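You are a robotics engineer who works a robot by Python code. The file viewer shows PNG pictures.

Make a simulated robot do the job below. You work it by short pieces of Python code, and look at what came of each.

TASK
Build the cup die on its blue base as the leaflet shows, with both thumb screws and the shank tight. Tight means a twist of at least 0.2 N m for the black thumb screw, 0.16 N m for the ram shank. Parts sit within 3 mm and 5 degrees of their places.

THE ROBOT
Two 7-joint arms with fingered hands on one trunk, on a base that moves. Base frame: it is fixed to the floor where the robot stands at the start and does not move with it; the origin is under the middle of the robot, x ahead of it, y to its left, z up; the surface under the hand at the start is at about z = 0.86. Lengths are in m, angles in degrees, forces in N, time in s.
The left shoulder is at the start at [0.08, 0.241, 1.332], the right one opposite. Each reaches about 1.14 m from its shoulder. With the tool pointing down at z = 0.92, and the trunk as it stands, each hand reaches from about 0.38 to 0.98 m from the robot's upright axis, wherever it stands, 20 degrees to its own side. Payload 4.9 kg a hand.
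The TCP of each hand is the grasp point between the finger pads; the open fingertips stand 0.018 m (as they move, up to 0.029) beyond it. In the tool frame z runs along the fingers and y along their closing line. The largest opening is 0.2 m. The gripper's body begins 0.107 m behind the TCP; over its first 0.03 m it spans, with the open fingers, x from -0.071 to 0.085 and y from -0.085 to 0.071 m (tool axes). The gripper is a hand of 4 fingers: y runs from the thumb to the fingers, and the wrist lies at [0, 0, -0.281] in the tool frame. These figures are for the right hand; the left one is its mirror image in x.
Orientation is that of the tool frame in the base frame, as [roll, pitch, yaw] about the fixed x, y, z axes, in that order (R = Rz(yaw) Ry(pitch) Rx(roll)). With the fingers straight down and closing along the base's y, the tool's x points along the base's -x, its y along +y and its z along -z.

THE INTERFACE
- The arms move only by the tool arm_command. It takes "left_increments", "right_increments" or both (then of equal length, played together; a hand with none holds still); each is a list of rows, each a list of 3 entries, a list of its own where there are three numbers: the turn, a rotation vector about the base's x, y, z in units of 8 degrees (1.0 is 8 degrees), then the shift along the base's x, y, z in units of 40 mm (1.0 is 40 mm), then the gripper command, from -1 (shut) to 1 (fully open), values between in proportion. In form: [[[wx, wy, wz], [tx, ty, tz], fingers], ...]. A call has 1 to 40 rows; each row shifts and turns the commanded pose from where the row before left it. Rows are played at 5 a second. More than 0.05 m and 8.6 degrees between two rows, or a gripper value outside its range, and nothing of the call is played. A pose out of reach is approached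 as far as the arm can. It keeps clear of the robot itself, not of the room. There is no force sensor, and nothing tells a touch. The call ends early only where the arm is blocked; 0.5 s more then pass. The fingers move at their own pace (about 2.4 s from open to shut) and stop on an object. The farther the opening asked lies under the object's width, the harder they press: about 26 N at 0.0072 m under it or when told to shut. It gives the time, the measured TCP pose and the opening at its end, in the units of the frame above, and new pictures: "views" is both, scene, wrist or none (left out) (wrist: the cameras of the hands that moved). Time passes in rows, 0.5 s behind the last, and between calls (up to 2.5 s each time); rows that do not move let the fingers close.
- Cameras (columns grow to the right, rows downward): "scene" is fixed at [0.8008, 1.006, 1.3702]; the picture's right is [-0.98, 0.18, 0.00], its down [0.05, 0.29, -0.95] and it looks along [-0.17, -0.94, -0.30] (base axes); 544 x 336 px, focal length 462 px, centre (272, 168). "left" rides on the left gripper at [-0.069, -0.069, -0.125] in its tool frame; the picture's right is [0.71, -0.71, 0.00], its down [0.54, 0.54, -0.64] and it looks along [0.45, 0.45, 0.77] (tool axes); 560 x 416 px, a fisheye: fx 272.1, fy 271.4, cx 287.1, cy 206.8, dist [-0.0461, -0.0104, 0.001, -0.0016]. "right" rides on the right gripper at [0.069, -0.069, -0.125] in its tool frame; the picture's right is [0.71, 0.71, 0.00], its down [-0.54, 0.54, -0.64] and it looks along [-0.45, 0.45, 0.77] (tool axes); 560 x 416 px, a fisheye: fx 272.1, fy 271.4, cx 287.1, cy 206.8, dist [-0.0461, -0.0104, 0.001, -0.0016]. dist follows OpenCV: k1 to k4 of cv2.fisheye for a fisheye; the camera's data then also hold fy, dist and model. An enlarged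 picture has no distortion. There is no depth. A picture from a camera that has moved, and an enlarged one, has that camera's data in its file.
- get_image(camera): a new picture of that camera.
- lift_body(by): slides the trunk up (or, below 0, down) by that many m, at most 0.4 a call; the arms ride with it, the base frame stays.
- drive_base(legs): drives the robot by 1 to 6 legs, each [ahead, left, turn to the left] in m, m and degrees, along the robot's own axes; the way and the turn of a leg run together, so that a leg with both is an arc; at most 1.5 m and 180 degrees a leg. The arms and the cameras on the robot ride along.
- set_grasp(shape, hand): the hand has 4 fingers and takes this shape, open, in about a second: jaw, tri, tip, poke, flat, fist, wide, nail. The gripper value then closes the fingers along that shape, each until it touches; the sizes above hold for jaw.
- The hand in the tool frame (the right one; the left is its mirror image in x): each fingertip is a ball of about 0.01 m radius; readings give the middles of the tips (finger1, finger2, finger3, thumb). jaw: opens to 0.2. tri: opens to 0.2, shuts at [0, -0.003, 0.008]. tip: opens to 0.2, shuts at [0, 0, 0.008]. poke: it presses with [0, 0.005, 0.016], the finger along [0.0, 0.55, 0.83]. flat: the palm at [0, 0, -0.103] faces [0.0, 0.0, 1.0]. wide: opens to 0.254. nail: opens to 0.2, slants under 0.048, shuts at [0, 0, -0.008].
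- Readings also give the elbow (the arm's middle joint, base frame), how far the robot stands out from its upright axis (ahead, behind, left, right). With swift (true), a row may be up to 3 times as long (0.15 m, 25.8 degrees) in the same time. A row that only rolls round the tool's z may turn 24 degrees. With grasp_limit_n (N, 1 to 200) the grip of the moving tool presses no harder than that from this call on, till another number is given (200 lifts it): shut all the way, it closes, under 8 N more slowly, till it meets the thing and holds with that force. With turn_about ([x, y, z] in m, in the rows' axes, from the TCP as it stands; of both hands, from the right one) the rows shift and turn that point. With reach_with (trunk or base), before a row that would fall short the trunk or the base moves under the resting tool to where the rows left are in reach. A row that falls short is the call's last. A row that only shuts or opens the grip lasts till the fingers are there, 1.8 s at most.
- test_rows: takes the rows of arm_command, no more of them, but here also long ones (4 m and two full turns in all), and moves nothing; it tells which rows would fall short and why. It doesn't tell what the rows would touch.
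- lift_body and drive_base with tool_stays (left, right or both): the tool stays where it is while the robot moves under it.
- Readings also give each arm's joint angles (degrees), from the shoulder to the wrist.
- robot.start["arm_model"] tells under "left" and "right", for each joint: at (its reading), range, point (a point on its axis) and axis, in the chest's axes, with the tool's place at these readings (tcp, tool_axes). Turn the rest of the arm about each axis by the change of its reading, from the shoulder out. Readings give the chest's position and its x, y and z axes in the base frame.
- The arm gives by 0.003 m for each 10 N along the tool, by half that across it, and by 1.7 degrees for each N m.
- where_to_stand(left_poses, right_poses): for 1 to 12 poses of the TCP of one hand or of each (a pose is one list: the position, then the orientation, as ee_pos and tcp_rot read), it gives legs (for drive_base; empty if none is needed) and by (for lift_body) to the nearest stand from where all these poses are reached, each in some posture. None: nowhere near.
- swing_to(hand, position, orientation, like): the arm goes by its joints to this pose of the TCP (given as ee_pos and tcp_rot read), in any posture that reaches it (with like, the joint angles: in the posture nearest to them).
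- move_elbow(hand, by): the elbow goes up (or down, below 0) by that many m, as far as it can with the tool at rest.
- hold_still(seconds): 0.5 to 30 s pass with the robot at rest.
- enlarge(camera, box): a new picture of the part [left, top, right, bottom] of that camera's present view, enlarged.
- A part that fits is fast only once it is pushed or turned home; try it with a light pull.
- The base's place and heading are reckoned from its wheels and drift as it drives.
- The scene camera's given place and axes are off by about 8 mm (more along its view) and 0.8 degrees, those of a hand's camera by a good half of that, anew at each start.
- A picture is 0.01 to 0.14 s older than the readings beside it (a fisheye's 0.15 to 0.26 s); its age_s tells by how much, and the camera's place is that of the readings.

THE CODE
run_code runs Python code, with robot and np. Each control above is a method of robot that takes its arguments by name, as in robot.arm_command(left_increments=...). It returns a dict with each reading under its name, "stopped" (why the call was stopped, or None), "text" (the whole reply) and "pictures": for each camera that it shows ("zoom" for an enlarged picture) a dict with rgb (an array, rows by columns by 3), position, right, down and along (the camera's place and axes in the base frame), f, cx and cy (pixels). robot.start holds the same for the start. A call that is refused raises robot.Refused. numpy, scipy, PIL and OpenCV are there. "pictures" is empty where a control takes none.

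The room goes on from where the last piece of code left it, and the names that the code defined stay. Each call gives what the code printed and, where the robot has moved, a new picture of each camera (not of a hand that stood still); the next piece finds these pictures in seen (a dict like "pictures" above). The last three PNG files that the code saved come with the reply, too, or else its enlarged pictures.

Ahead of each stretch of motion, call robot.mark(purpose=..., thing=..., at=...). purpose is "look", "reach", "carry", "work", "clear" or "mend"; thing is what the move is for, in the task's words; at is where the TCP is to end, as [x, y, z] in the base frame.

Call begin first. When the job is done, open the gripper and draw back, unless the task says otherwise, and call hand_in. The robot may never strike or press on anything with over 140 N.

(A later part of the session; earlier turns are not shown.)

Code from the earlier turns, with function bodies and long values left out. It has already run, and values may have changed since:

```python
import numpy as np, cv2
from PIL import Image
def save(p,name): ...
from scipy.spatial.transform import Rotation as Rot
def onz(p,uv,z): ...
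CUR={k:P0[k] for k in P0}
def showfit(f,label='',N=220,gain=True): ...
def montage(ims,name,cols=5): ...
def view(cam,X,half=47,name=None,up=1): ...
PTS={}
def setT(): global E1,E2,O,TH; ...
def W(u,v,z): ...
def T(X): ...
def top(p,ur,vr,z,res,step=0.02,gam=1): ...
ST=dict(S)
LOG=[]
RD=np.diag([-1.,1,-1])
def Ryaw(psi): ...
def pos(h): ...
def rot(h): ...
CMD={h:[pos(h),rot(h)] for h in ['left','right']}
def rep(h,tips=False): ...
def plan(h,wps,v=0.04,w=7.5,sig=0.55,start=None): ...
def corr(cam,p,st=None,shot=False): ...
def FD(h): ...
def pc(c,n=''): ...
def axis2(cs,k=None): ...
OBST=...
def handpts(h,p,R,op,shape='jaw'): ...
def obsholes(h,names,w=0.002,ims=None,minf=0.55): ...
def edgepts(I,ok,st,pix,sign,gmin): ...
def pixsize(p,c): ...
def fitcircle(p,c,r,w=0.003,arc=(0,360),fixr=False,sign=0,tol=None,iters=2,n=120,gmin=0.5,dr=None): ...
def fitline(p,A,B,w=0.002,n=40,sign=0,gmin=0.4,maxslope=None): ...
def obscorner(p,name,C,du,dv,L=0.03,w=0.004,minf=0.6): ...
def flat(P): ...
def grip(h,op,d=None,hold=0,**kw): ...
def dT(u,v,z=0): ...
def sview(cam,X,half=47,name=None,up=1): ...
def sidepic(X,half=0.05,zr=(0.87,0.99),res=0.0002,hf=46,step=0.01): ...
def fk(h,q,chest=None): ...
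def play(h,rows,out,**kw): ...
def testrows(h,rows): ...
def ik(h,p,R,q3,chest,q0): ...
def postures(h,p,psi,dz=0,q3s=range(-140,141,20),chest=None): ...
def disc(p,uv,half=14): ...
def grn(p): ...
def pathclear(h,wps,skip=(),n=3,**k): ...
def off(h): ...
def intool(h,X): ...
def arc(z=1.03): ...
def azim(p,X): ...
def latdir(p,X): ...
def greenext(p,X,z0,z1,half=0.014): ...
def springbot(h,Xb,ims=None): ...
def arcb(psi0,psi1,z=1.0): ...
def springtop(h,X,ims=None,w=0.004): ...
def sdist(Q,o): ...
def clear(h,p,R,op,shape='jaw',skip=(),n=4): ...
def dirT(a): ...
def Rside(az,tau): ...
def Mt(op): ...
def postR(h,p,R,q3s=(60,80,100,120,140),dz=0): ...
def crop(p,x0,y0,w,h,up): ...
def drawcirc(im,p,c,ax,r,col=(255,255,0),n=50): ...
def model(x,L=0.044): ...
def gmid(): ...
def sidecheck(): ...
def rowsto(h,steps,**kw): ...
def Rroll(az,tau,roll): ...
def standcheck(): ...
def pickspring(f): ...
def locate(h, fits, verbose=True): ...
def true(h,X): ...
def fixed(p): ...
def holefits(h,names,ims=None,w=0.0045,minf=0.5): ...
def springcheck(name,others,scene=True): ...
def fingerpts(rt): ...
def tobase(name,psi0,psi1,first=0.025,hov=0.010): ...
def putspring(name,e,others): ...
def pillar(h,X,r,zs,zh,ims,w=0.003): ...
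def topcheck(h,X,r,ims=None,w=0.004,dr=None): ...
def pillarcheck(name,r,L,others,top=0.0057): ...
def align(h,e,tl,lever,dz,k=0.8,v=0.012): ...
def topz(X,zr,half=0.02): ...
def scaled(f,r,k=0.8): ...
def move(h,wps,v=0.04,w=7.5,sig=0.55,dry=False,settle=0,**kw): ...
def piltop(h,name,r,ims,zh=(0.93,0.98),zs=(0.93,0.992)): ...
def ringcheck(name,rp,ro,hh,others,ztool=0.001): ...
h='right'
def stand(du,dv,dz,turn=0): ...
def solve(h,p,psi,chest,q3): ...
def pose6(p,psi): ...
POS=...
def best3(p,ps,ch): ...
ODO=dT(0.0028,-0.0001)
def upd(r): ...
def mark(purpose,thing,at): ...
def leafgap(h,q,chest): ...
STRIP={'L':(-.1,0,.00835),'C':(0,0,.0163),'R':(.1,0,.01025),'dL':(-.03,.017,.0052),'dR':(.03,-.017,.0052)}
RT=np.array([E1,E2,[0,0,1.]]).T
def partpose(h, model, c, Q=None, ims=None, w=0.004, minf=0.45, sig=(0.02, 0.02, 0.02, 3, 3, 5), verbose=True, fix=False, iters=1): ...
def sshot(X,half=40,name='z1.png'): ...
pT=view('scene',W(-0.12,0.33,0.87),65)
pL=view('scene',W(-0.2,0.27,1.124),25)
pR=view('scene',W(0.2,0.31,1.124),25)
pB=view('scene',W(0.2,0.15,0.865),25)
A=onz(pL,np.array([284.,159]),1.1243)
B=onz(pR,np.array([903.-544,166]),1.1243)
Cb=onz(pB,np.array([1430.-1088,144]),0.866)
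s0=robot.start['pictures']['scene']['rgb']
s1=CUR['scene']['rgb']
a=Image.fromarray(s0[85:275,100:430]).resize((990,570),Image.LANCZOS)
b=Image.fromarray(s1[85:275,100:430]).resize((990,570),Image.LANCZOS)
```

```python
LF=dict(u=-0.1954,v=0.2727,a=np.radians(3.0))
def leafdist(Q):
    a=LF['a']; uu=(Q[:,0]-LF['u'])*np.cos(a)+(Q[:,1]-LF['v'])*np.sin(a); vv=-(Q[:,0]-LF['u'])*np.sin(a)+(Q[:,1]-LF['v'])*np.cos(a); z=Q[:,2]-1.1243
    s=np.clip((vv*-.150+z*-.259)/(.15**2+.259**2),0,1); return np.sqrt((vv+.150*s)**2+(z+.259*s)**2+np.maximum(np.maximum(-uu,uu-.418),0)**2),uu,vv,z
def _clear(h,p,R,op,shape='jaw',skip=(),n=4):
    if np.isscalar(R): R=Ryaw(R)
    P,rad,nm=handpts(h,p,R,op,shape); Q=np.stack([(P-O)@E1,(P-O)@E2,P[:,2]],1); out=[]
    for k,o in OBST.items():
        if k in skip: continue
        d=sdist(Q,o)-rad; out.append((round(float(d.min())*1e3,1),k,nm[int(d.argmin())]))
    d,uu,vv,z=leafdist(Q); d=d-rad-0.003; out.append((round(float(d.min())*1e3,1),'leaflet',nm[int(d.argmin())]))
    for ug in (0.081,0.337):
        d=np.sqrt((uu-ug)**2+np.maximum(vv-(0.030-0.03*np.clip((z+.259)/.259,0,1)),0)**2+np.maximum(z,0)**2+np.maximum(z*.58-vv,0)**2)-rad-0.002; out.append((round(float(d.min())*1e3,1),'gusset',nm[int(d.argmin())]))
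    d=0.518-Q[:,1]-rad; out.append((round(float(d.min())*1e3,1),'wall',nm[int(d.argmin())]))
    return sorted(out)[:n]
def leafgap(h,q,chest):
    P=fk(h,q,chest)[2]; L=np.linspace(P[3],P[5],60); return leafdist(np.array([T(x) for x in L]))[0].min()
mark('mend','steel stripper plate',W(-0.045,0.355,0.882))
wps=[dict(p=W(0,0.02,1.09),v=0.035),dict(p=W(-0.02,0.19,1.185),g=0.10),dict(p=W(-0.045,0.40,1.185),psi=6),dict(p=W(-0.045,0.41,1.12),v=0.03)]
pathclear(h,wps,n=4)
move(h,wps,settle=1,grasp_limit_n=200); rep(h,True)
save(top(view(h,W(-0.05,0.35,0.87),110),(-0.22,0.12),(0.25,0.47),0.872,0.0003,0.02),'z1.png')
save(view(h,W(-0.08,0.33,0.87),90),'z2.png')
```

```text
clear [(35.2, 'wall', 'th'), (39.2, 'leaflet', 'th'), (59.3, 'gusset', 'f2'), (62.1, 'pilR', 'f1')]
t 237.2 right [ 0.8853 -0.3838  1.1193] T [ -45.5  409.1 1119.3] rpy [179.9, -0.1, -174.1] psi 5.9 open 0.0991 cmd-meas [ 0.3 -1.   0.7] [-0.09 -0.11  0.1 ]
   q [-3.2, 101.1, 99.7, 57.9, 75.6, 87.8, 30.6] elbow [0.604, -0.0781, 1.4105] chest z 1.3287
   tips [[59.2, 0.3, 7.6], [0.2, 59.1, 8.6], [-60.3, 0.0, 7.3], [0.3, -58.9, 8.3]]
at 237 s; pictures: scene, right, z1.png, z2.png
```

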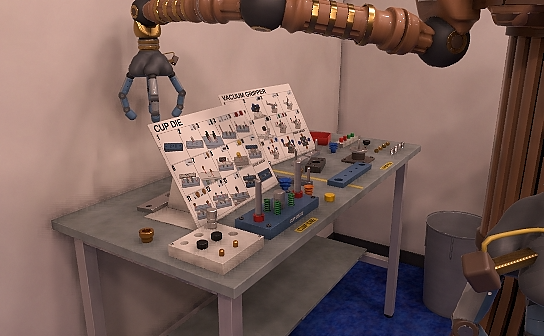

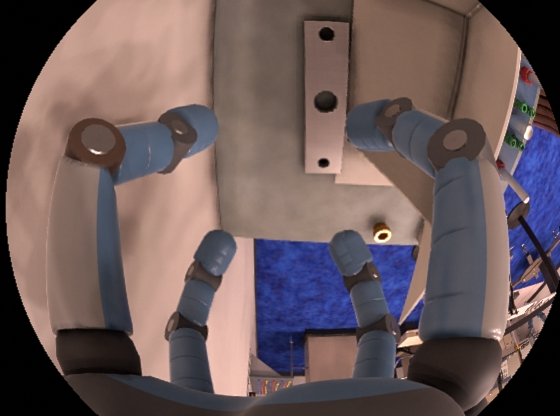

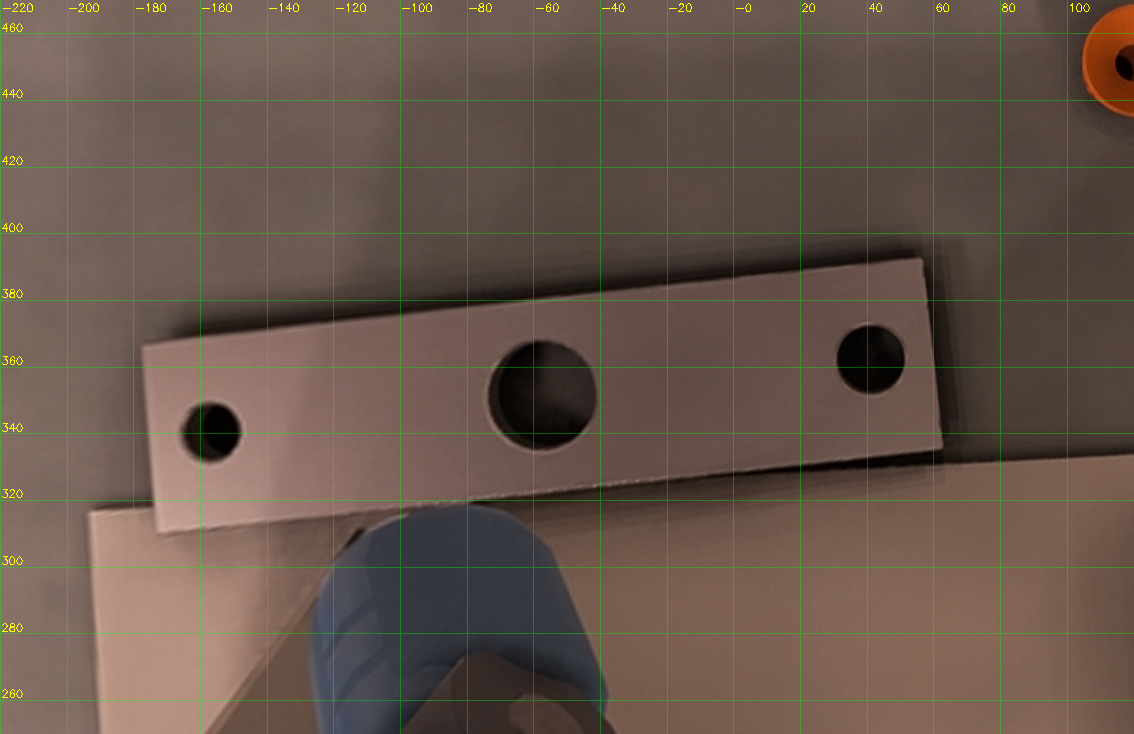

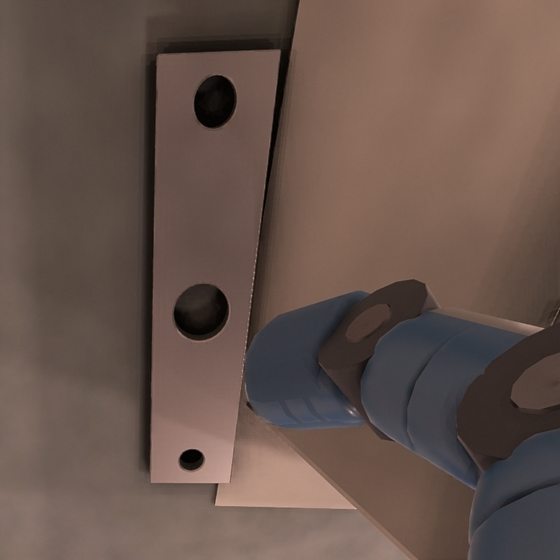

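```python
cp0=np.array(ST['chest position']); cR0=np.array(ST['chest axes']).T
print('shoulder now',T(cp0+cR0@np.array([.0736,-.2412,0])).round(3))
def tiltR(psi,ax,deg): return Rot.from_rotvec(np.array(ax)*np.radians(deg)).as_matrix()@Ryaw(psi)
def solveR(h,p,R,chest,q3):
    rng=np.random.default_rng(0); best=None
    for k in range(6):
        r=ik(h,p,R,q3,chest,[rng.uniform(-70,10),rng.uniform(50,100),q3,100,q3,70,rng.uniform(-100,140)])
        if r[0][5]>0 and (best is None or r[1]<best[1]): best=r
        if best is not None and best[1]<2: break
    return best
POS.update(strip=(W(-.043,.353,.88),7.8),pilLup=(W(-.1,0,1.06),-88),shankUp=(W(0,0,1.08),-45),bush2=(W(.337,.131,.89),-88)); POS.pop('stripUp',None)
for du,dv in [(-.304,-.039),(-.33,-.03)]:
    ch=stand(du,dv,0,0); print((du,dv),'shoulder',T(ch[0]+ch[1]@np.array([.0736,-.2412,0])).round(3))
    for k,(p,ps) in POS.items():
        L=best3(p,ps,ch); print('    ',k,L[:1],L[-1:], [round(leafgap(h,solve(h,p,ps,ch,q)[0],ch)*1e3) for q in (90,110,130)] if k=='strip' else '')
    for tl in (-25,-15,0,15):
        r=solveR(h,W(-.325,.365,.875),tiltR(-88.6,E2,tl),ch,105); print('    flip',tl,r[0].round().astype(int).tolist(),round(r[1],1),T(r[2]).round(2))
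print('left',pos('left'),ST['left_joint angles'])
for rel in [(0.2,0.52,0.80),(0.25,0.5,0.75),(0.3,0.45,0.8)]:
    move('left',[dict(p=np.array(rel)+[0.085,0.18,0])],dry=True)
```

```text
shoulder now [ 0.224 -0.337  1.329]
(-0.304, -0.039) shoulder [-0.08  -0.376  1.329]
     strip [(75, 70, 94, 64)] [(145, 70, 48, 104)] [46, 62, 72]
     die [(90, 135, 114, 53)] [(135, 136, 35, 123)] 
     dieUp [(75, 138, 113, 71)] [(90, 138, 82, 100)] 
     pilRup [(90, 133, 87, 93)] [(105, 133, 60, 119)] 
     bush1 [(75, 96, 105, 54)] [(145, 96, 38, 114)] 
     dow [(105, 131, 88, 76)] [(145, 131, 28, 123)] 
     block [(75, 69, 94, 65)] [(145, 69, 49, 105)] 
     pad [(105, 128, 90, 70)] [(145, 128, 30, 119)] 
     top [(75, 93, 104, 54)] [(145, 93, 38, 112)] 
     topUp [(75, 98, 106, 74)] [(120, 98, 59, 118)] 
     mid [(75, 117, 112, 69)] [(105, 117, 67, 110)] 
     pilLup [(90, 139, 87, 93)] [(105, 139, 56, 122)] 
     shankUp [(75, 138, 113, 71)] [(90, 138, 82, 100)] 
     bush2 [(75, 88, 101, 58)] [(145, 88, 41, 111)] 
    flip -25 [2, 80, 105, 32, 57, 79, 150] 0.0 [-0.34 -0.02  1.24]
    flip -15 [-1, 82, 105, 45, 69, 74, 139] 0.0 [-0.36 -0.03  1.26]
    flip 0 [-1, 83, 105, 56, 87, 74, 124] 0.0 [-0.36 -0.03  1.27]
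    flip 15 [2, 83, 105, 61, 103, 79, 112] 0.0 [-0.35 -0.02  1.26]
(-0.33, -0.03) shoulder [-0.106 -0.367  1.329]
     strip [(75, 72, 95, 63)] [(145, 72, 47, 105)] [46, 63, 73]
     die [(105, 136, 83, 84)] [(135, 136, 35, 123)] 
     dieUp [(75, 138, 113, 71)] [(90, 138, 81, 100)] 
     pilRup [(90, 132, 87, 93)] [(105, 132, 60, 118)] 
     bush1 [(75, 99, 107, 53)] [(145, 99, 36, 115)] 
     dow [(105, 134, 91, 73)] [(145, 134, 28, 123)] 
     block [(75, 66, 93, 66)] [(145, 66, 50, 103)] 
     pad [(90, 126, 114, 44)] [(145, 126, 30, 119)] 
     top [(75, 90, 102, 56)] [(145, 90, 39, 111)] 
     topUp [(75, 95, 105, 75)] [(120, 95, 61, 116)] 
     mid [(75, 116, 111, 70)] [(105, 116, 68, 110)] 
     pilLup [(90, 140, 86, 94)] [(105, 140, 55, 123)] 
     shankUp [(75, 138, 113, 71)] [(90, 138, 81, 100)] 
     bush2 [(75, 86, 100, 59)] [(145, 86, 42, 111)] 
    flip -25 [-1, 81, 105, 43, 60, 75, 144] 0.0 [-0.39 -0.03  1.25]
    flip -15 [-3, 82, 105, 52, 71, 73, 133] 0.0 [-0.4  -0.03  1.26]
    flip 0 [-2, 84, 105, 61, 88, 74, 119] 0.0 [-0.39 -0.03  1.27]
    flip 15 [1, 83, 105, 65, 104, 80, 108] 0.0 [-0.37 -0.01  1.26]
left [0.5054 0.7377 1.0702] [101.4, 84.4, -83.3, 125.6, -90.8, 98.6, -6.3]
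11 every row is in reach
11 every row is in reach
10 every row is in reach
at 237 s; pictures: scene
```

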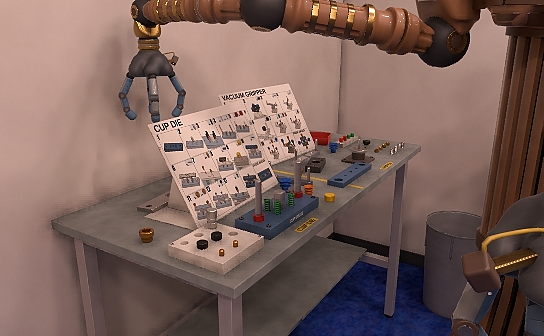

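```python
mark('mend','steel stripper plate',W(-0.045,0.355,0.882))
move('left',[dict(p=np.array([0.22,0.50,0.80])+[0.085,0.18,0])]); rep('left')
s=dT(-0.33,-0.03); print(s)
r=upd(robot.drive_base(legs=[[float(s[0]),float(s[1]),0]],tool_stays='right')); print([l for l in r['text'].split('\n') if 'robot x' in l or 'stop' in l or 'bump' in l or 'short' in l])
CMD['left']=[pos('left'),rot('left')]; CMD[h]=[pos(h)+[0.001,0,-0.001],rot(h)]; rep(h); rep('left')
```

```text
t 240.7 left [0.3041 0.6827 0.7986] T [-416.3 -747.5  798.6] rpy [179.8, -0.1, -120.0] psi 60.0 open 0.0454 cmd-meas [ 0.9 -2.7  1.4] [-0.05 -0.09  0.  ]
   q [107.0, 98.7, -142.3, 137.7, -128.4, 50.3, 10.6] elbow [0.0515, 0.8516, 1.3652] chest z 1.3303
[0.20601039 0.25953751 0.        ]
['robot x, y, heading: [0.2908, 0.4407, -0.4]']
t 248.0 right [ 0.8799 -0.3871  1.1199] T [ -39.4  407.5 1119.9] rpy [180.0, -0.1, -174.5] psi 5.5 open 0.0991 cmd-meas [ 1.  0. -1.] [0. 0. 0.]
   q [19.5, 101.7, 99.9, 61.5, 75.1, 87.1, 4.6] elbow [0.7656, 0.0122, 1.4094] chest z 1.3288
t 248.0 left [0.5138 0.9443 0.8006] T [-750.3 -776.3  800.6] rpy [179.9, 0.0, -120.3] psi 59.7 open 0.0454 cmd-meas [0. 0. 0.] [0. 0. 0.]
   q [106.9, 98.7, -142.2, 137.7, -128.3, 50.3, 10.6] elbow [0.2646, 1.1183, 1.3649] chest z 1.3288
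at 248 s; pictures: scene, right, left
```

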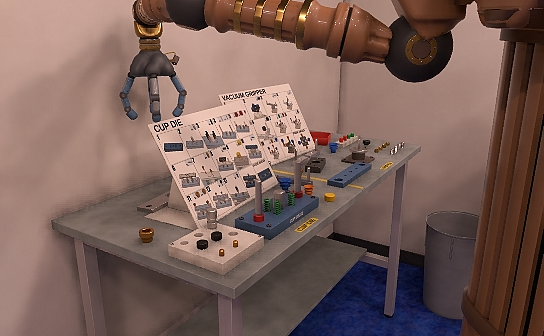

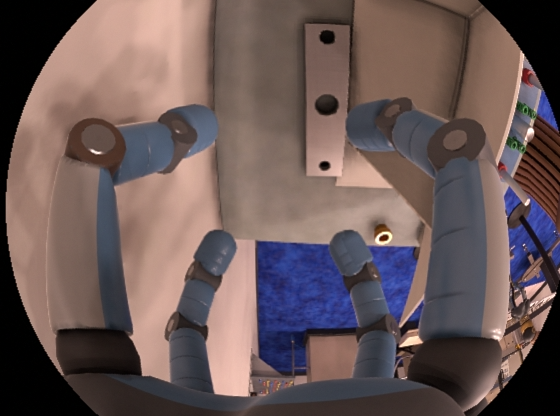

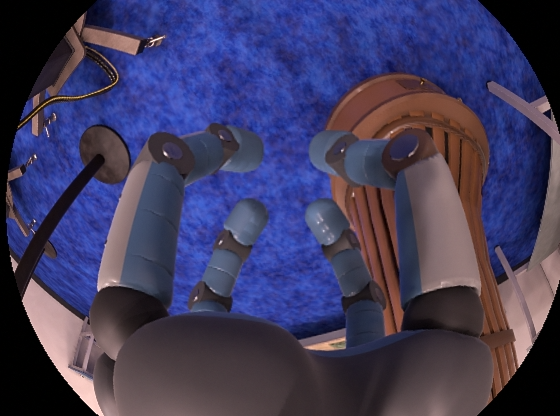

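```python
STRIPB={k:STRIP[k] for k in 'LCR'}
def Qz(deg): return Rot.from_euler('z',deg,degrees=True).as_matrix()@RT
ims=[]; c,Q=partpose(h,STRIPB,W(-.0575,.3515,.871),Qz(6.4),ims=ims,sig=(0.02,0.02,0.02,0.3,1,5),iters=2,w=0.007)
X=PTS['bush1']; f=fitcircle(view(h,X,22),X,0.018,0.007,dr=0.0015); print('bush1',(T(f['c'])*1e3).round(1),f['r']*2e3,f['frac']); ims.append(showfit(f,'',200))
pe=view(h,W(-0.34,0.38,0.86),110); l=fitline(pe,W(-.34,.25,.8605),W(-.34,.45,.8605),0.012); print(T(l['A']),T(l['B']),l['frac'])
montage(ims,'z1.png'); save(top(pe,(-0.38,-0.15),(0.17,0.54),0.8605,0.0005,0.02),'z2.png')
```

```text
centre T [-56.91 348.3  871.7 ] rot about u,v,z [0.01 0.19 6.06] from TCP (T axes) [ -17.53  -59.16 -248.2 ]
    [('L', np.float64(16.87), 1.0, 0.1), ('C', np.float64(32.82), 0.98, 0.2), ('R', np.float64(20.85), 1.0, 0.1)]
bush1 [-296.6  197.2  887. ] 34.49670899293676 1.0
[-0.34755881  0.25        0.8605    ] [-0.34662502  0.45        0.8605    ] 0.8
at 248 s; pictures: z1.png, z2.png
```

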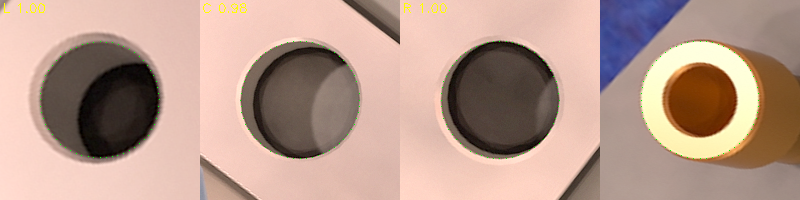

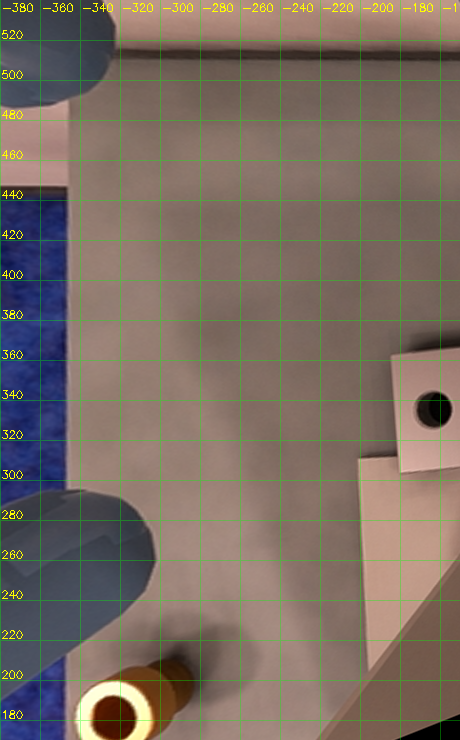

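```python
def shiftodo(d):
    global ODO
    ODO=ODO+d
    for k in ('left_ee_pos','right_ee_pos','left_elbow','right_elbow','chest position'): ST[k]=[round(float(x),4) for x in np.array(ST[k])+d]
    for hh in ('left','right'): CMD[hh][0]=CMD[hh][0]+d
shiftodo(dT(0,0.0032)); c=c+dT(0,0.0032)
r=upd(robot.move_elbow(hand=h,by=0.10)); rep(h); CMD[h]=[pos(h)+[0.001,0,-0.001],rot(h)]
G=c+0.014*Q[:,0]; psi=1.4+6.1
wps=[dict(p=W(-.041,.40,.965),psi=psi,v=0.035),dict(p=np.r_[G[:2]+[0.001,0],0.912],v=0.025,g=0.100)]
pathclear(h,wps+[dict(p=np.r_[G[:2],0.881])],skip=('table',),n=5)
move(h,wps,settle=1); rep(h,True)
ch=(np.array(ST['chest position']),np.array(ST['chest axes']).T)
print('gap now',leafgap(h,ST['right_joint angles'],ch)); r=solve(h,np.r_[G[:2],0.879],psi,ch,ST['right_joint angles'][2]-2); print('gap at grasp',leafgap(h,r[0],ch))
c,Q=partpose(h,STRIPB,c,Q,sig=(0.02,0.02,0.02,0.3,1,5),iters=2,w=0.005)
sshot(W(-0.09,0.35,0.89),40); save(view('scene',W(-0.05,0.30,1.14),70),'z2.png')
```

```text
t 249.7 right [ 0.8818 -0.3894  1.1197] T [ -39.   410.4 1119.7] rpy [180.0, -0.1, -174.5] psi 5.5 open 0.0991 cmd-meas [ 1.4  0.1 -0.8] [0. 0. 0.]
   q [28.3, 117.5, 135.3, 61.4, 41.4, 70.6, 15.0] elbow [0.7134, -0.0238, 1.51] chest z 1.3291
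clear [(7.9, 'gusset', 'f2'), (25.4, 'leaflet', 'palm'), (35.2, 'wall', 'th'), (87.4, 'cupback', 'th')]
t 251.9 right [ 0.844  -0.345   0.9132] T [-45.1 352.4 913.2] rpy [-179.9, -0.1, -172.7] psi 7.3 open 0.0991 cmd-meas [-0.  -1.9 -1.2] [ 0.11 -0.09  0.2 ]
   q [19.4, 100.6, 125.3, 75.2, 68.0, 59.7, -2.8] elbow [0.7745, 0.0136, 1.3879] chest z 1.3312
   tips [[59.2, 0.3, 7.6], [0.2, 59.1, 8.6], [-60.3, 0.0, 7.3], [0.3, -58.9, 8.3]]
gap now 0.09826850137658706
gap at grasp 0.06958724937047947
centre T [-57.44 348.08 869.68] rot about u,v,z [0.02 0.37 5.98] from TCP (T axes) [-12.36  -4.34 -43.52]
    [('L', np.float64(16.5), 0.75, 0.4), ('C', np.float64(33.18), 0.87, 0.9), ('R', np.float64(19.69), 1.0, 0.4)]
at 252 s; pictures: scene, right, z1.png, z2.png
```

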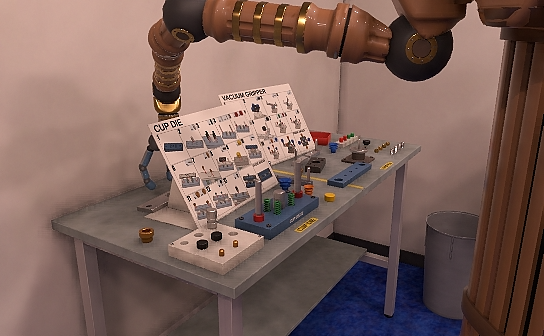

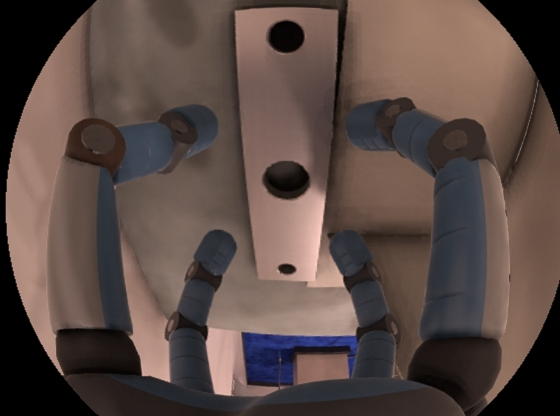

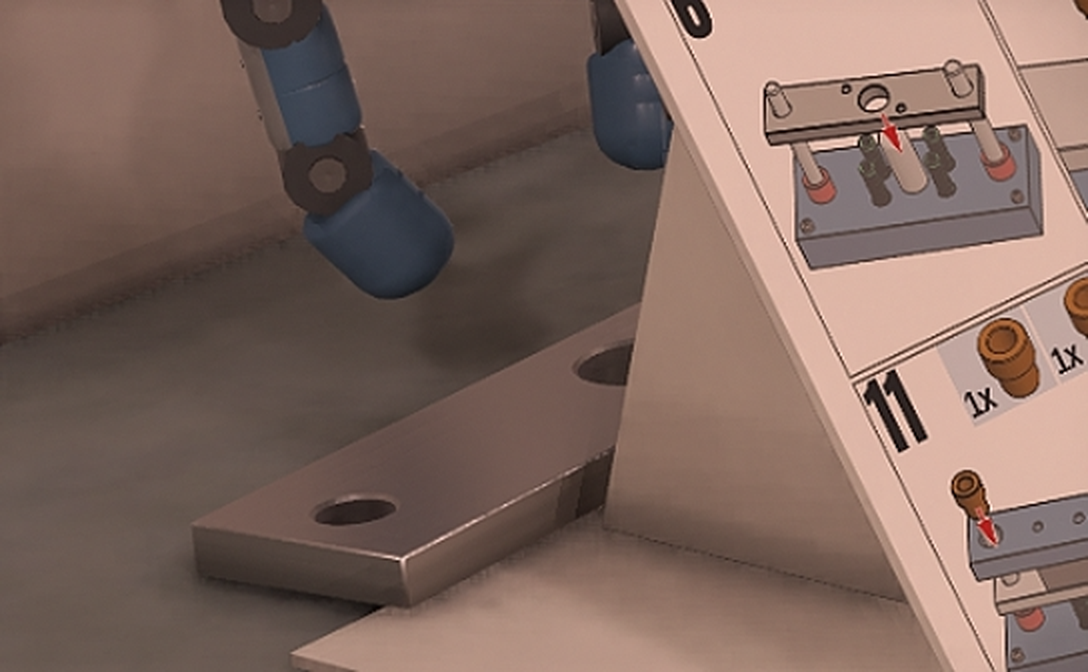

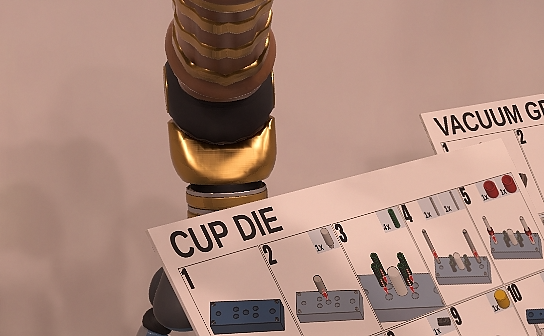

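```python
G=c+0.014*Q[:,0]; d=G-pos(h); d[2]=-0.0345
move(h,[dict(d=d+[0,0,0.010],v=0.015),dict(d=[0,0,-0.010],v=0.007)],sig=0.4); rep(h,True)
grip(h,0.05,hold=1,grasp_limit_n=14); rep(h,True)
c,Q=partpose(h,STRIPB,c,Q,sig=(0.02,0.02,0.02,0.3,1,5),iters=2,w=0.005)
sshot(W(-0.09,0.35,0.885),40); save(view(h,pos(h),120),'z2.png')
```

```text
t 253.1 right [ 0.8403 -0.3453  0.8817] T [-42.3 350.  881.7] rpy [179.9, -0.3, -172.6] psi 7.4 open 0.0995 cmd-meas [ 0.5 -0.7 -4.2] [-0.06 -0.31  0.1 ]
   q [20.3, 97.8, 126.4, 73.5, 69.3, 58.5, -2.8] elbow [0.7732, 0.0099, 1.3667] chest z 1.3305
   tips [[59.2, 0.3, 7.6], [0.2, 59.1, 8.6], [-60.3, 0.0, 7.3], [0.3, -58.9, 8.3]]
t 254.2 right [ 0.8401 -0.3459  0.8813] T [-41.7 350.2 881.3] rpy [-179.9, -0.2, -172.6] psi 7.4 open 0.0822 cmd-meas [ 0.7 -0.1 -3.8] [ 0.13 -0.19  0.1 ]
   q [20.4, 97.9, 126.5, 73.6, 69.6, 58.2, -3.1] elbow [0.7732, 0.0099, 1.3667] chest z 1.3302
   tips [[49.0, 3.3, 7.0], [2.7, 49.1, 7.1], [-46.7, -4.1, 5.8], [-0.2, -49.3, 6.9]]
centre T [-57.4  349.31 871.92] rot about u,v,z [0.01 0.21 5.83] from TCP (T axes) [-15.66  -0.91  -9.38]
    [('L', np.float64(16.19), 0.71, 1.4), ('C', np.float64(33.83), 0.75, 5.8), ('R', np.float64(20.66), 1.0, 1.4)]
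at 254 s; pictures: scene, right, z1.png, z2.png
```

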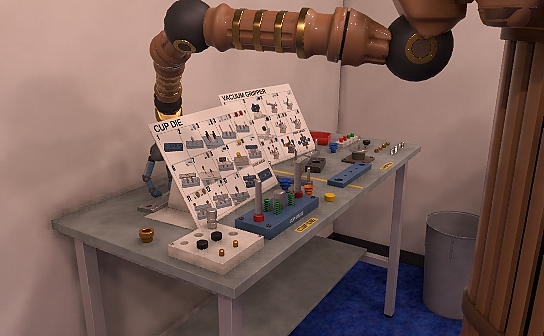

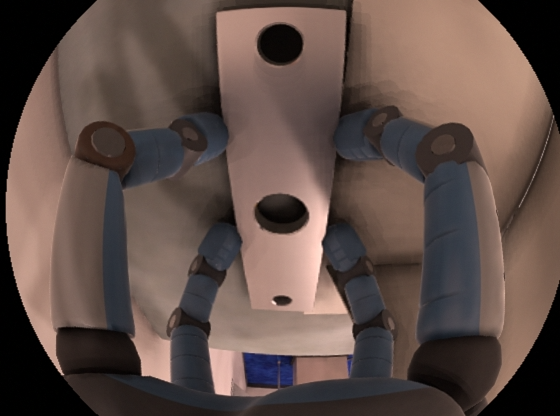

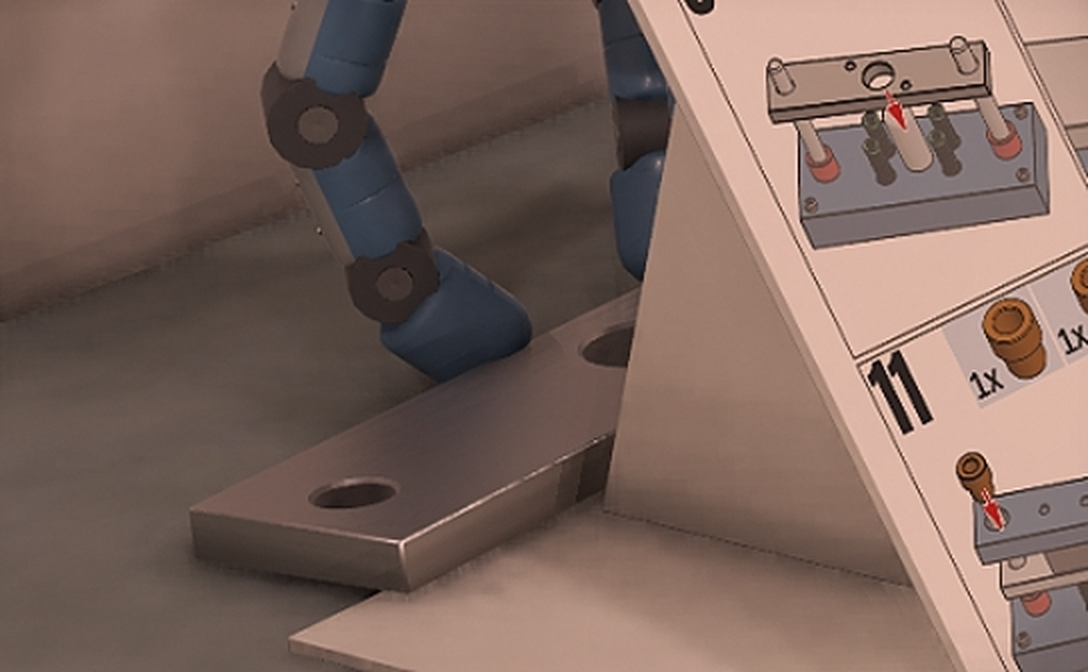

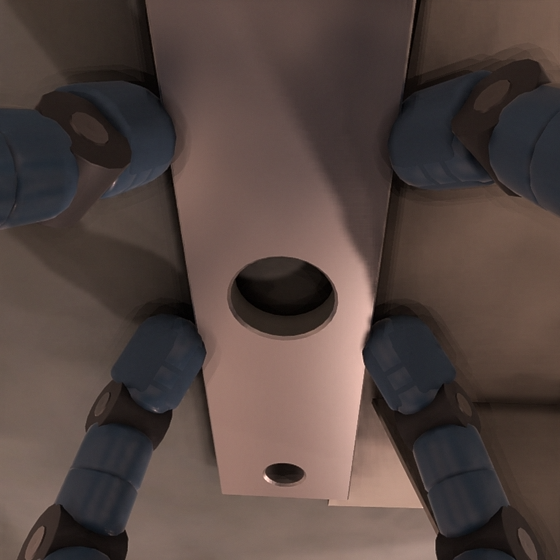

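```python
move(h,[dict(d=dT(-0.004,0.018,-0.0005),v=0.008),dict(d=dT(-0.020,0.040,-0.0015),psi=1.4,v=0.012)],sig=0.5,settle=1); rep(h,True)
c,Q=partpose(h,STRIPB,np.r_[(pos(h)+dT(-0.0155,0))[:2],0.870],Qz(0),sig=(0.02,0.02,0.02,0.3,1,5),iters=2,w=0.005)
sshot(W(-0.12,0.39,0.88),40); save(view(h,pos(h),120),'z2.png')
```

```text
t 256.3 right [ 0.8975 -0.3677  0.8815] T [-65.6 406.8 881.5] rpy [-179.6, 0.4, -178.5] psi 1.5 open 0.081 cmd-meas [ 1.8 -1.  -6. ] [ 0.39  0.41 -0.1 ]
   q [23.2, 93.3, 124.2, 58.8, 68.2, 62.8, 12.4] elbow [0.7642, -0.0114, 1.3327] chest z 1.3315
   tips [[49.9, 3.3, 7.8], [4.1, 49.8, 8.3], [-45.2, -2.7, 5.7], [-0.4, -47.9, 6.9]]
centre T [-81.95 404.17 872.34] rot about u,v,z [-0.    0.07  0.95] from TCP (T axes) [-16.38  -2.64  -9.16]
    [('L', np.float64(16.84), 0.68, 0.1), ('C', np.float64(32.85), 0.85, 0.1), ('R', np.float64(20.83), 1.0, 0.1)]
at 256 s; pictures: scene, right, z1.png, z2.png
```

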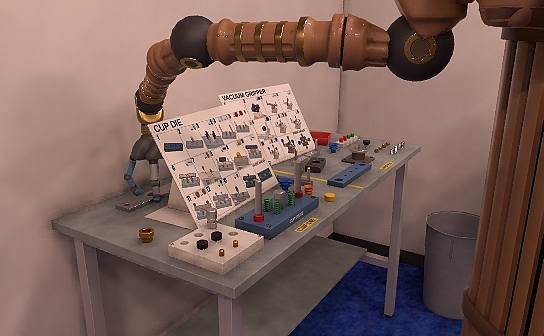

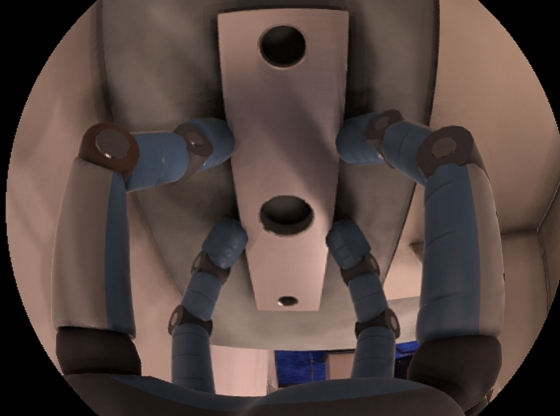

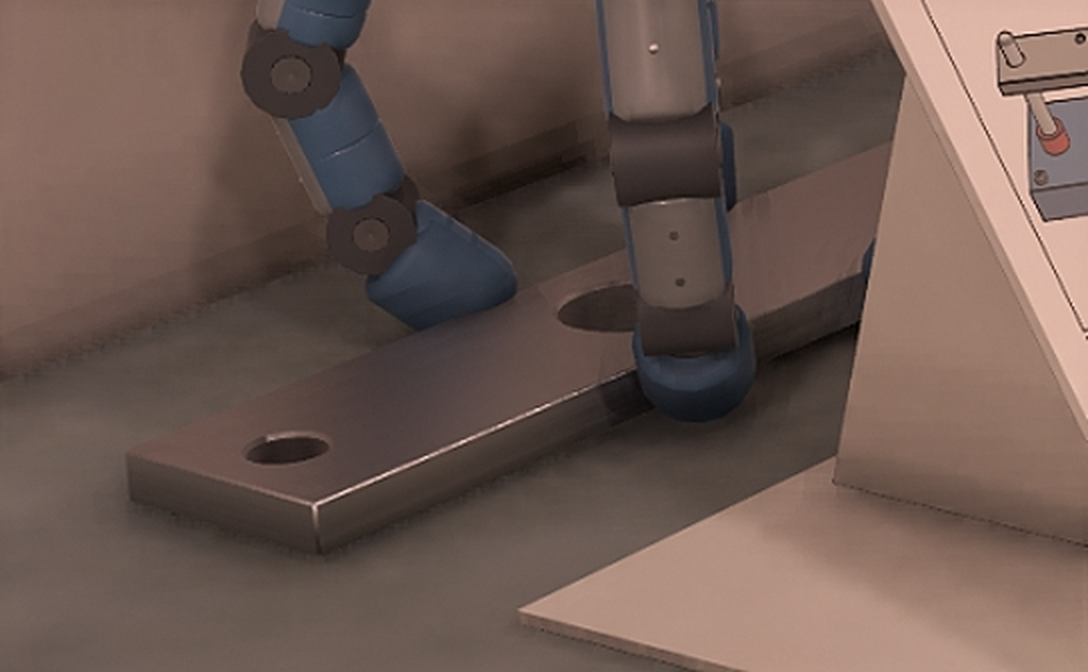

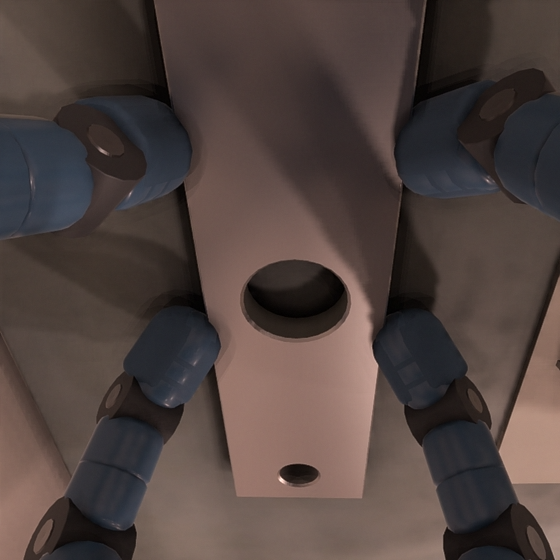

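```python
d=np.r_[(c-pos(h))[:2],0]
grip(h,0.098,grasp_limit_n=200)
move(h,[dict(d=d*0.3+[0,0,0.003],v=0.008),dict(d=d*0.7,psi=2.0,v=0.008),dict(d=[0,0,-0.006],v=0.006)],sig=0.35,settle=1); rep(h,True)
c,Q=partpose(h,STRIPB,c,Q,sig=(0.02,0.02,0.02,0.3,1,5),iters=2,w=0.005)
sshot(W(-0.12,0.39,0.88),40); save(view(h,pos(h),120),'z2.png')
```

```text
t 259.2 right [ 0.9085 -0.3549  0.8783] T [-82.4 405.9 878.3] rpy [-180.0, -0.1, -178.1] psi 1.9 open 0.0921 cmd-meas [ 0.2 -0.1 -5.8] [ 0.  -0.1  0.1]
   q [21.9, 93.0, 124.0, 58.5, 67.8, 63.3, 13.5] elbow [0.768, -0.0032, 1.3313] chest z 1.3327
   tips [[56.0, -0.9, 8.0], [0.1, 55.1, 7.4], [-52.5, -0.1, 7.0], [-0.2, -56.2, 8.2]]
centre T [-81.86 405.97 870.04] rot about u,v,z [-0.    0.08  1.34] from TCP (T axes) [ 0.56  0.03 -8.26]
    [('L', np.float64(16.84), 0.73, 0.1), ('C', np.float64(32.83), 1.0, 0.1), ('R', np.float64(20.83), 0.75, 0.1)]
at 259 s; pictures: scene, right, z1.png, z2.png
```

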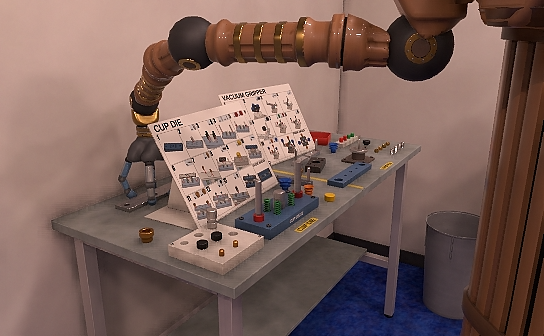

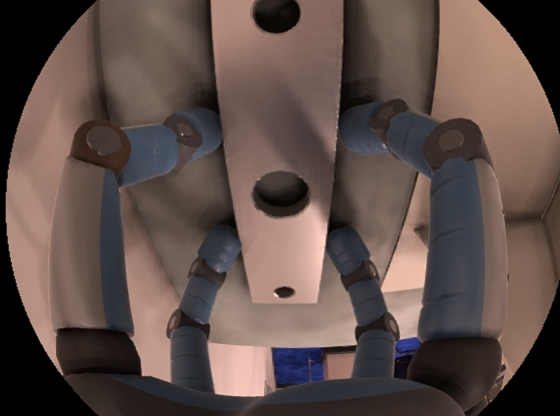

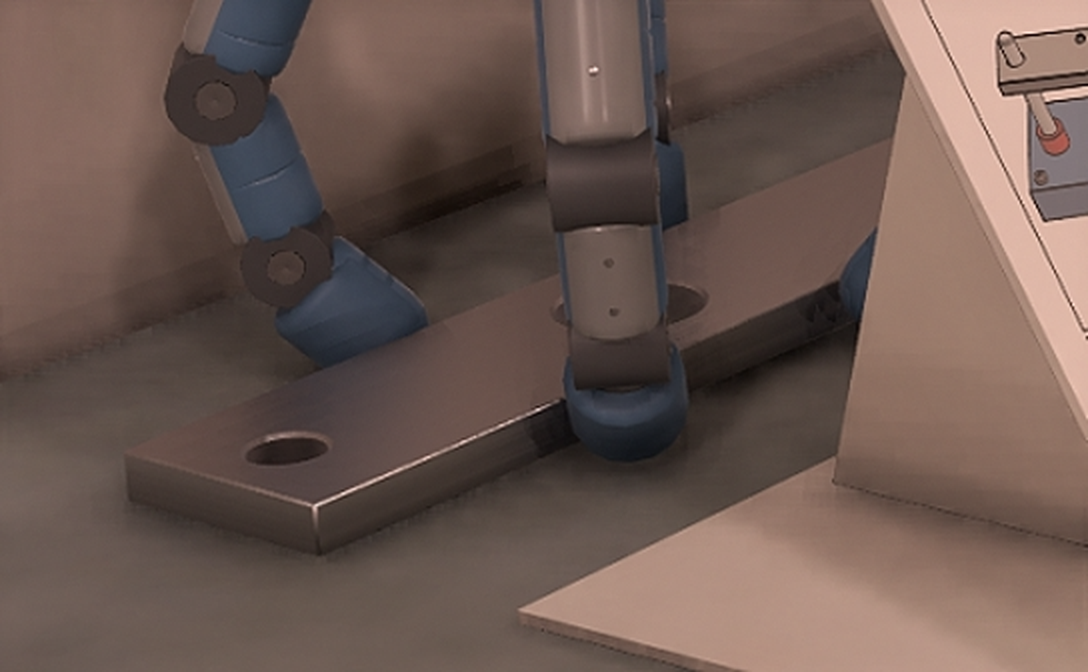

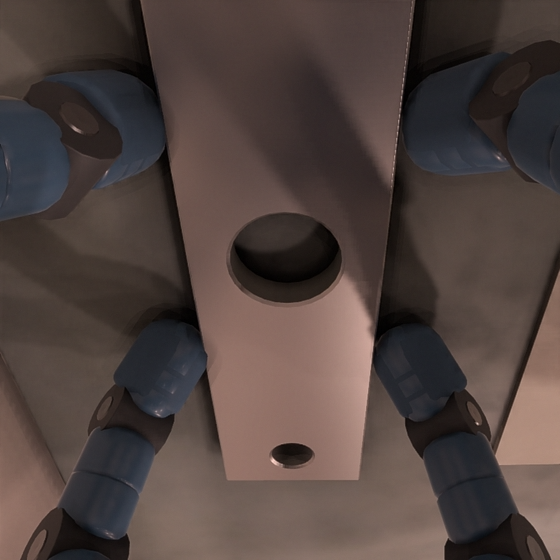

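```python
def platepath(h,wps,**k):
    _,out=plan(h,wps,**k); m={'foot':9,'wall':9,'bush':9,'com':9}
    s=np.linspace(-1,1,25); B=np.concatenate([np.c_[s*.118,0*s+a*.029] for a in (-1,1)]+[np.c_[0*s+a*.118,s*.029] for a in (-1,1)])
    for p,R,g in out:
        a=np.radians(np.degrees(np.arctan2(*(R@RD.T)[[1,0],0]))-1.4); t=T(p)[:2]; P=t+B@np.array([[np.cos(a),np.sin(a)],[-np.sin(a),np.cos(a)]])
        d,uu,vv,z=leafdist(np.c_[P,0*P[:,0]+.865]); m['foot']=min(m['foot'],np.hypot(np.maximum(-uu,0),np.maximum(vv-.044,0)).min())
        m['wall']=min(m['wall'],.516-P[:,1].max()); m['bush']=min(m['bush'],np.hypot(P[:,0]+.296,P[:,1]-.2).min()-.018); m['com']=min(m['com'],t[0]+.347)
    print({k:round(v*1e3,1) for k,v in m.items()})
grip(h,0.05,d=[0,0,0.003],hold=1,grasp_limit_n=15); rep(h,True)
z0=CMD[h][0][2]+0.0045
wps=[dict(d=[0,0,0.0045],v=0.004),dict(p=W(-.25,.398,z0),psi=-4,v=0.02),dict(p=W(-.305,.383,z0),psi=-25,v=0.015,w=6),dict(p=W(-.322,.378,z0),psi=-70,w=6),dict(p=W(-.328,.368,z0),psi=-88.9,w=5)]
platepath(h,wps,sig=0.7); pathclear(h,wps,skip=('table',),n=3,sig=0.7); move(h,wps,sig=0.7,dry=True)
```

```text
t 260.5 right [ 0.9106 -0.3545  0.8775] T [-84.2 407.2 877.5] rpy [-179.7, 0.2, -178.0] psi 2.0 open 0.0857 cmd-meas [-1.9 -0.5 -2. ] [0.29 0.21 0.  ]
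   q [21.7, 93.2, 124.2, 59.2, 68.1, 62.9, 13.0] elbow [0.7689, -0.0016, 1.3329] chest z 1.3309
   tips [[48.4, 3.2, 6.1], [2.3, 49.2, 6.5], [-47.5, -2.8, 7.7], [0.0, -51.0, 7.0]]
{'foot': np.float64(0.2), 'wall': np.float64(17.4), 'bush': np.float64(32.0), 'com': np.float64(19.0)}
clear [(35.7, 'gusset', 'f1'), (42.3, 'wall', 'palm'), (62.3, 'leaflet', 'cam')]
27 every row is in reach
at 260 s; pictures: scene, right
```

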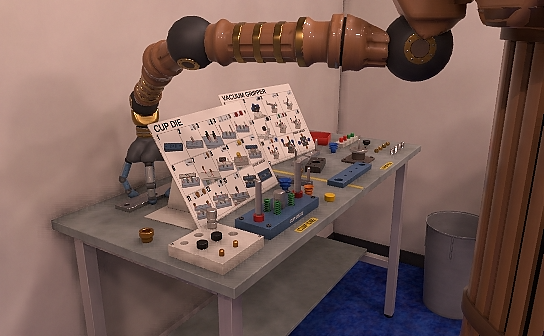

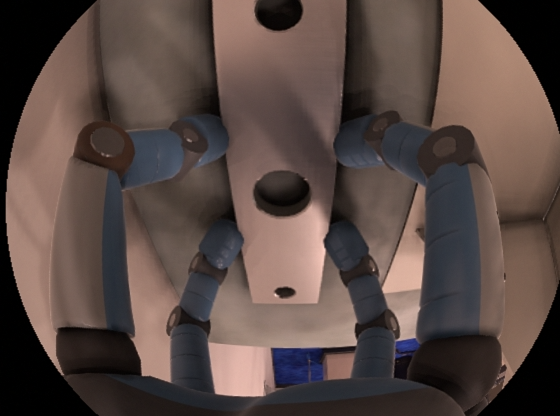

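```python
wps=[dict(d=[0,0,0.0045],v=0.004),dict(p=W(-.265,.400,z0),psi=-1,v=0.018)]
w2=[dict(p=W(-.316,.388,z0),psi=-15,v=0.015,w=6),dict(p=W(-.325,.384,z0),psi=-68,w=6),dict(p=W(-.328,.368,z0),psi=-88.9,w=5)]
platepath(h,wps+w2,sig=0.7)
move(h,wps,sig=0.7,settle=1); rep(h,True)
c,Q=partpose(h,STRIPB,pos(h)-[0,0,0.0085],Qz(-1.5),sig=(0.02,0.02,0.02,0.3,1,5),iters=2,w=0.005)
sshot(W(-0.27,0.40,0.88),60)
```

```text
{'foot': np.float64(14.6), 'wall': np.float64(12.4), 'bush': np.float64(32.0), 'com': np.float64(19.0)}
t 263.5 right [ 1.0302 -0.2162  0.8778] T [-266.8  398.3  877.8] rpy [179.9, 0.1, 179.1] psi -0.9 open 0.0855 cmd-meas [-0.  -2.5  2.2] [-0.1  0.1 -0.1]
   q [9.1, 92.9, 124.2, 56.9, 67.4, 63.6, 30.8] elbow [0.8039, 0.0904, 1.3336] chest z 1.3321
   tips [[48.4, 1.3, 7.0], [2.0, 49.1, 6.9], [-47.4, -2.4, 6.7], [0.2, -52.6, 7.5]]
centre T [-264.51  398.01  869.5 ] rot about u,v,z [-0.    0.14 -1.29] from TCP (T axes) [ 2.28 -0.29 -8.3 ]
    [('L', np.float64(16.83), 0.75, 0.0), ('C', np.float64(32.82), 1.0, 0.0), ('R', np.float64(20.83), 0.68, 0.0)]
at 263 s; pictures: scene, right, z1.png
```

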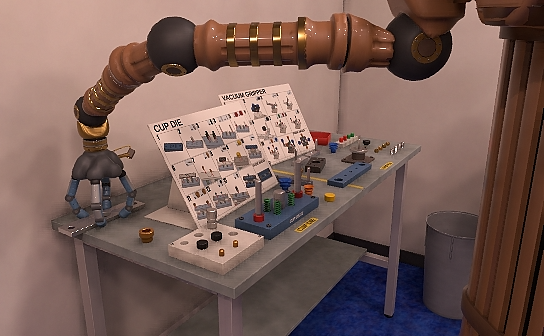

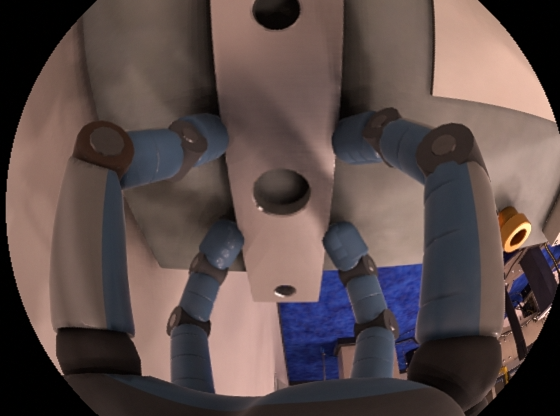

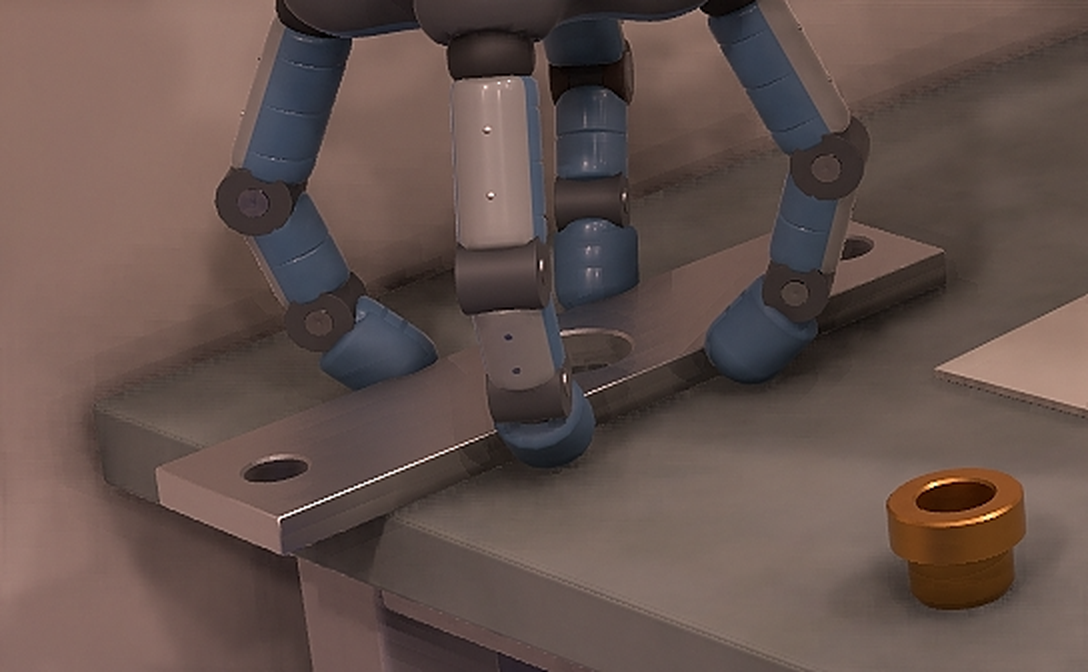

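```python
pe=view(h,W(-0.347,0.40,0.86),130); save(top(pe,(-0.38,-0.31),(0.26,0.53),0.8605,0.0003,0.01),'z1.png')
ps=view('scene',W(-0.345,0.28,0.86),45); save(top(ps,(-0.40,-0.28),(0.16,0.40),0.8605,0.0003,0.01),'z2.png')
print('table z by plate', c[2]-0.0095)
```

```text
table z by plate 0.8599959824914322
at 263 s; pictures: z1.png, z2.png
```

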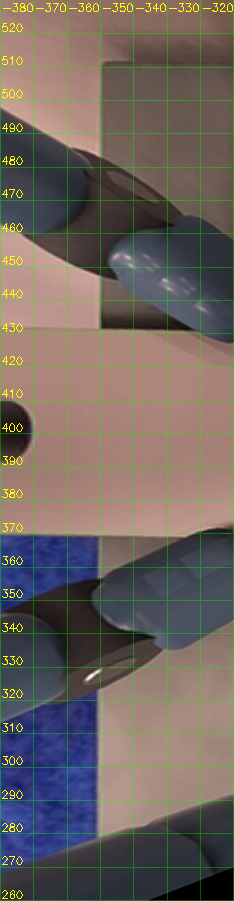

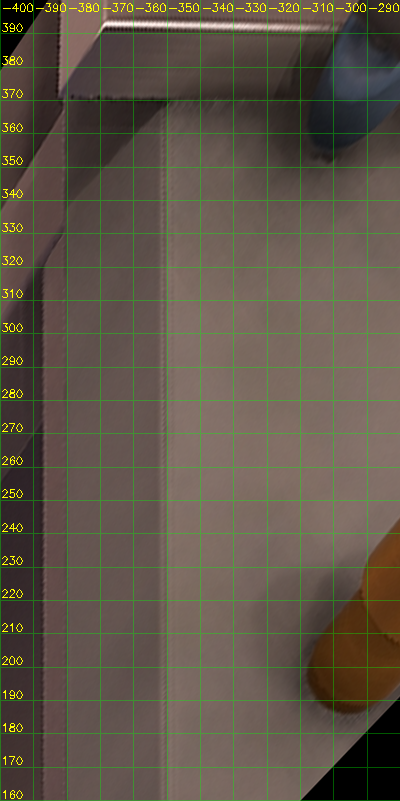

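```python
UE=-0.3502
w2=[dict(p=W(-.318,.386,z0),psi=-15,v=0.015,w=6),dict(p=W(-.327,.382,z0),psi=-68,w=6),dict(p=W(-.331,.372,z0),psi=-89.8,w=5),dict(p=W(-.337,.368,z0-0.002),v=0.005)]
platepath(h,w2,sig=0.7)
move(h,w2,sig=0.7,settle=1); rep(h,True)
c,Q=partpose(h,STRIPB,pos(h)-[0,0,0.0085]+dT(0,-0.002),Qz(-90),sig=(0.02,0.02,0.02,1,0.3,5),iters=2,w=0.005)
pe=view(h,W(-0.35,0.33,0.86),130); save(top(pe,(-0.40,-0.28),(0.21,0.42),0.8605,0.0003,0.01),'z2.png')
sshot(W(-0.33,0.37,0.88),60)
```

```text
{'foot': np.float64(15.8), 'wall': np.float64(13.9), 'bush': np.float64(33.5), 'com': np.float64(10.0)}
t 267.9 right [ 1.0556 -0.1453  0.8814] T [-335.6  367.8  881.4] rpy [179.9, 0.3, 90.0] psi -90.0 open 0.0859 cmd-meas [ 1.1  0.8 -3.4] [0.3 0.1 0.2]
   q [0.1, 91.6, 118.6, 61.2, 73.9, 65.6, 122.2] elbow [0.8192, 0.1562, 1.3186] chest z 1.3271
   tips [[48.4, 1.3, 7.0], [2.0, 49.1, 6.9], [-47.5, -1.2, 6.8], [-0.4, -51.1, 6.8]]
centre T [-336.14  366.39  871.39] rot about u,v,z [  0.09   0.09 -89.73] from TCP (T axes) [ -0.51  -1.37 -10.01]
    [('L', np.float64(16.87), 0.73, 0.0), ('C', np.float64(32.8), 0.95, 0.0), ('R', np.float64(20.84), 0.68, 0.0)]
at 268 s; pictures: scene, right, z2.png, z1.png
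```

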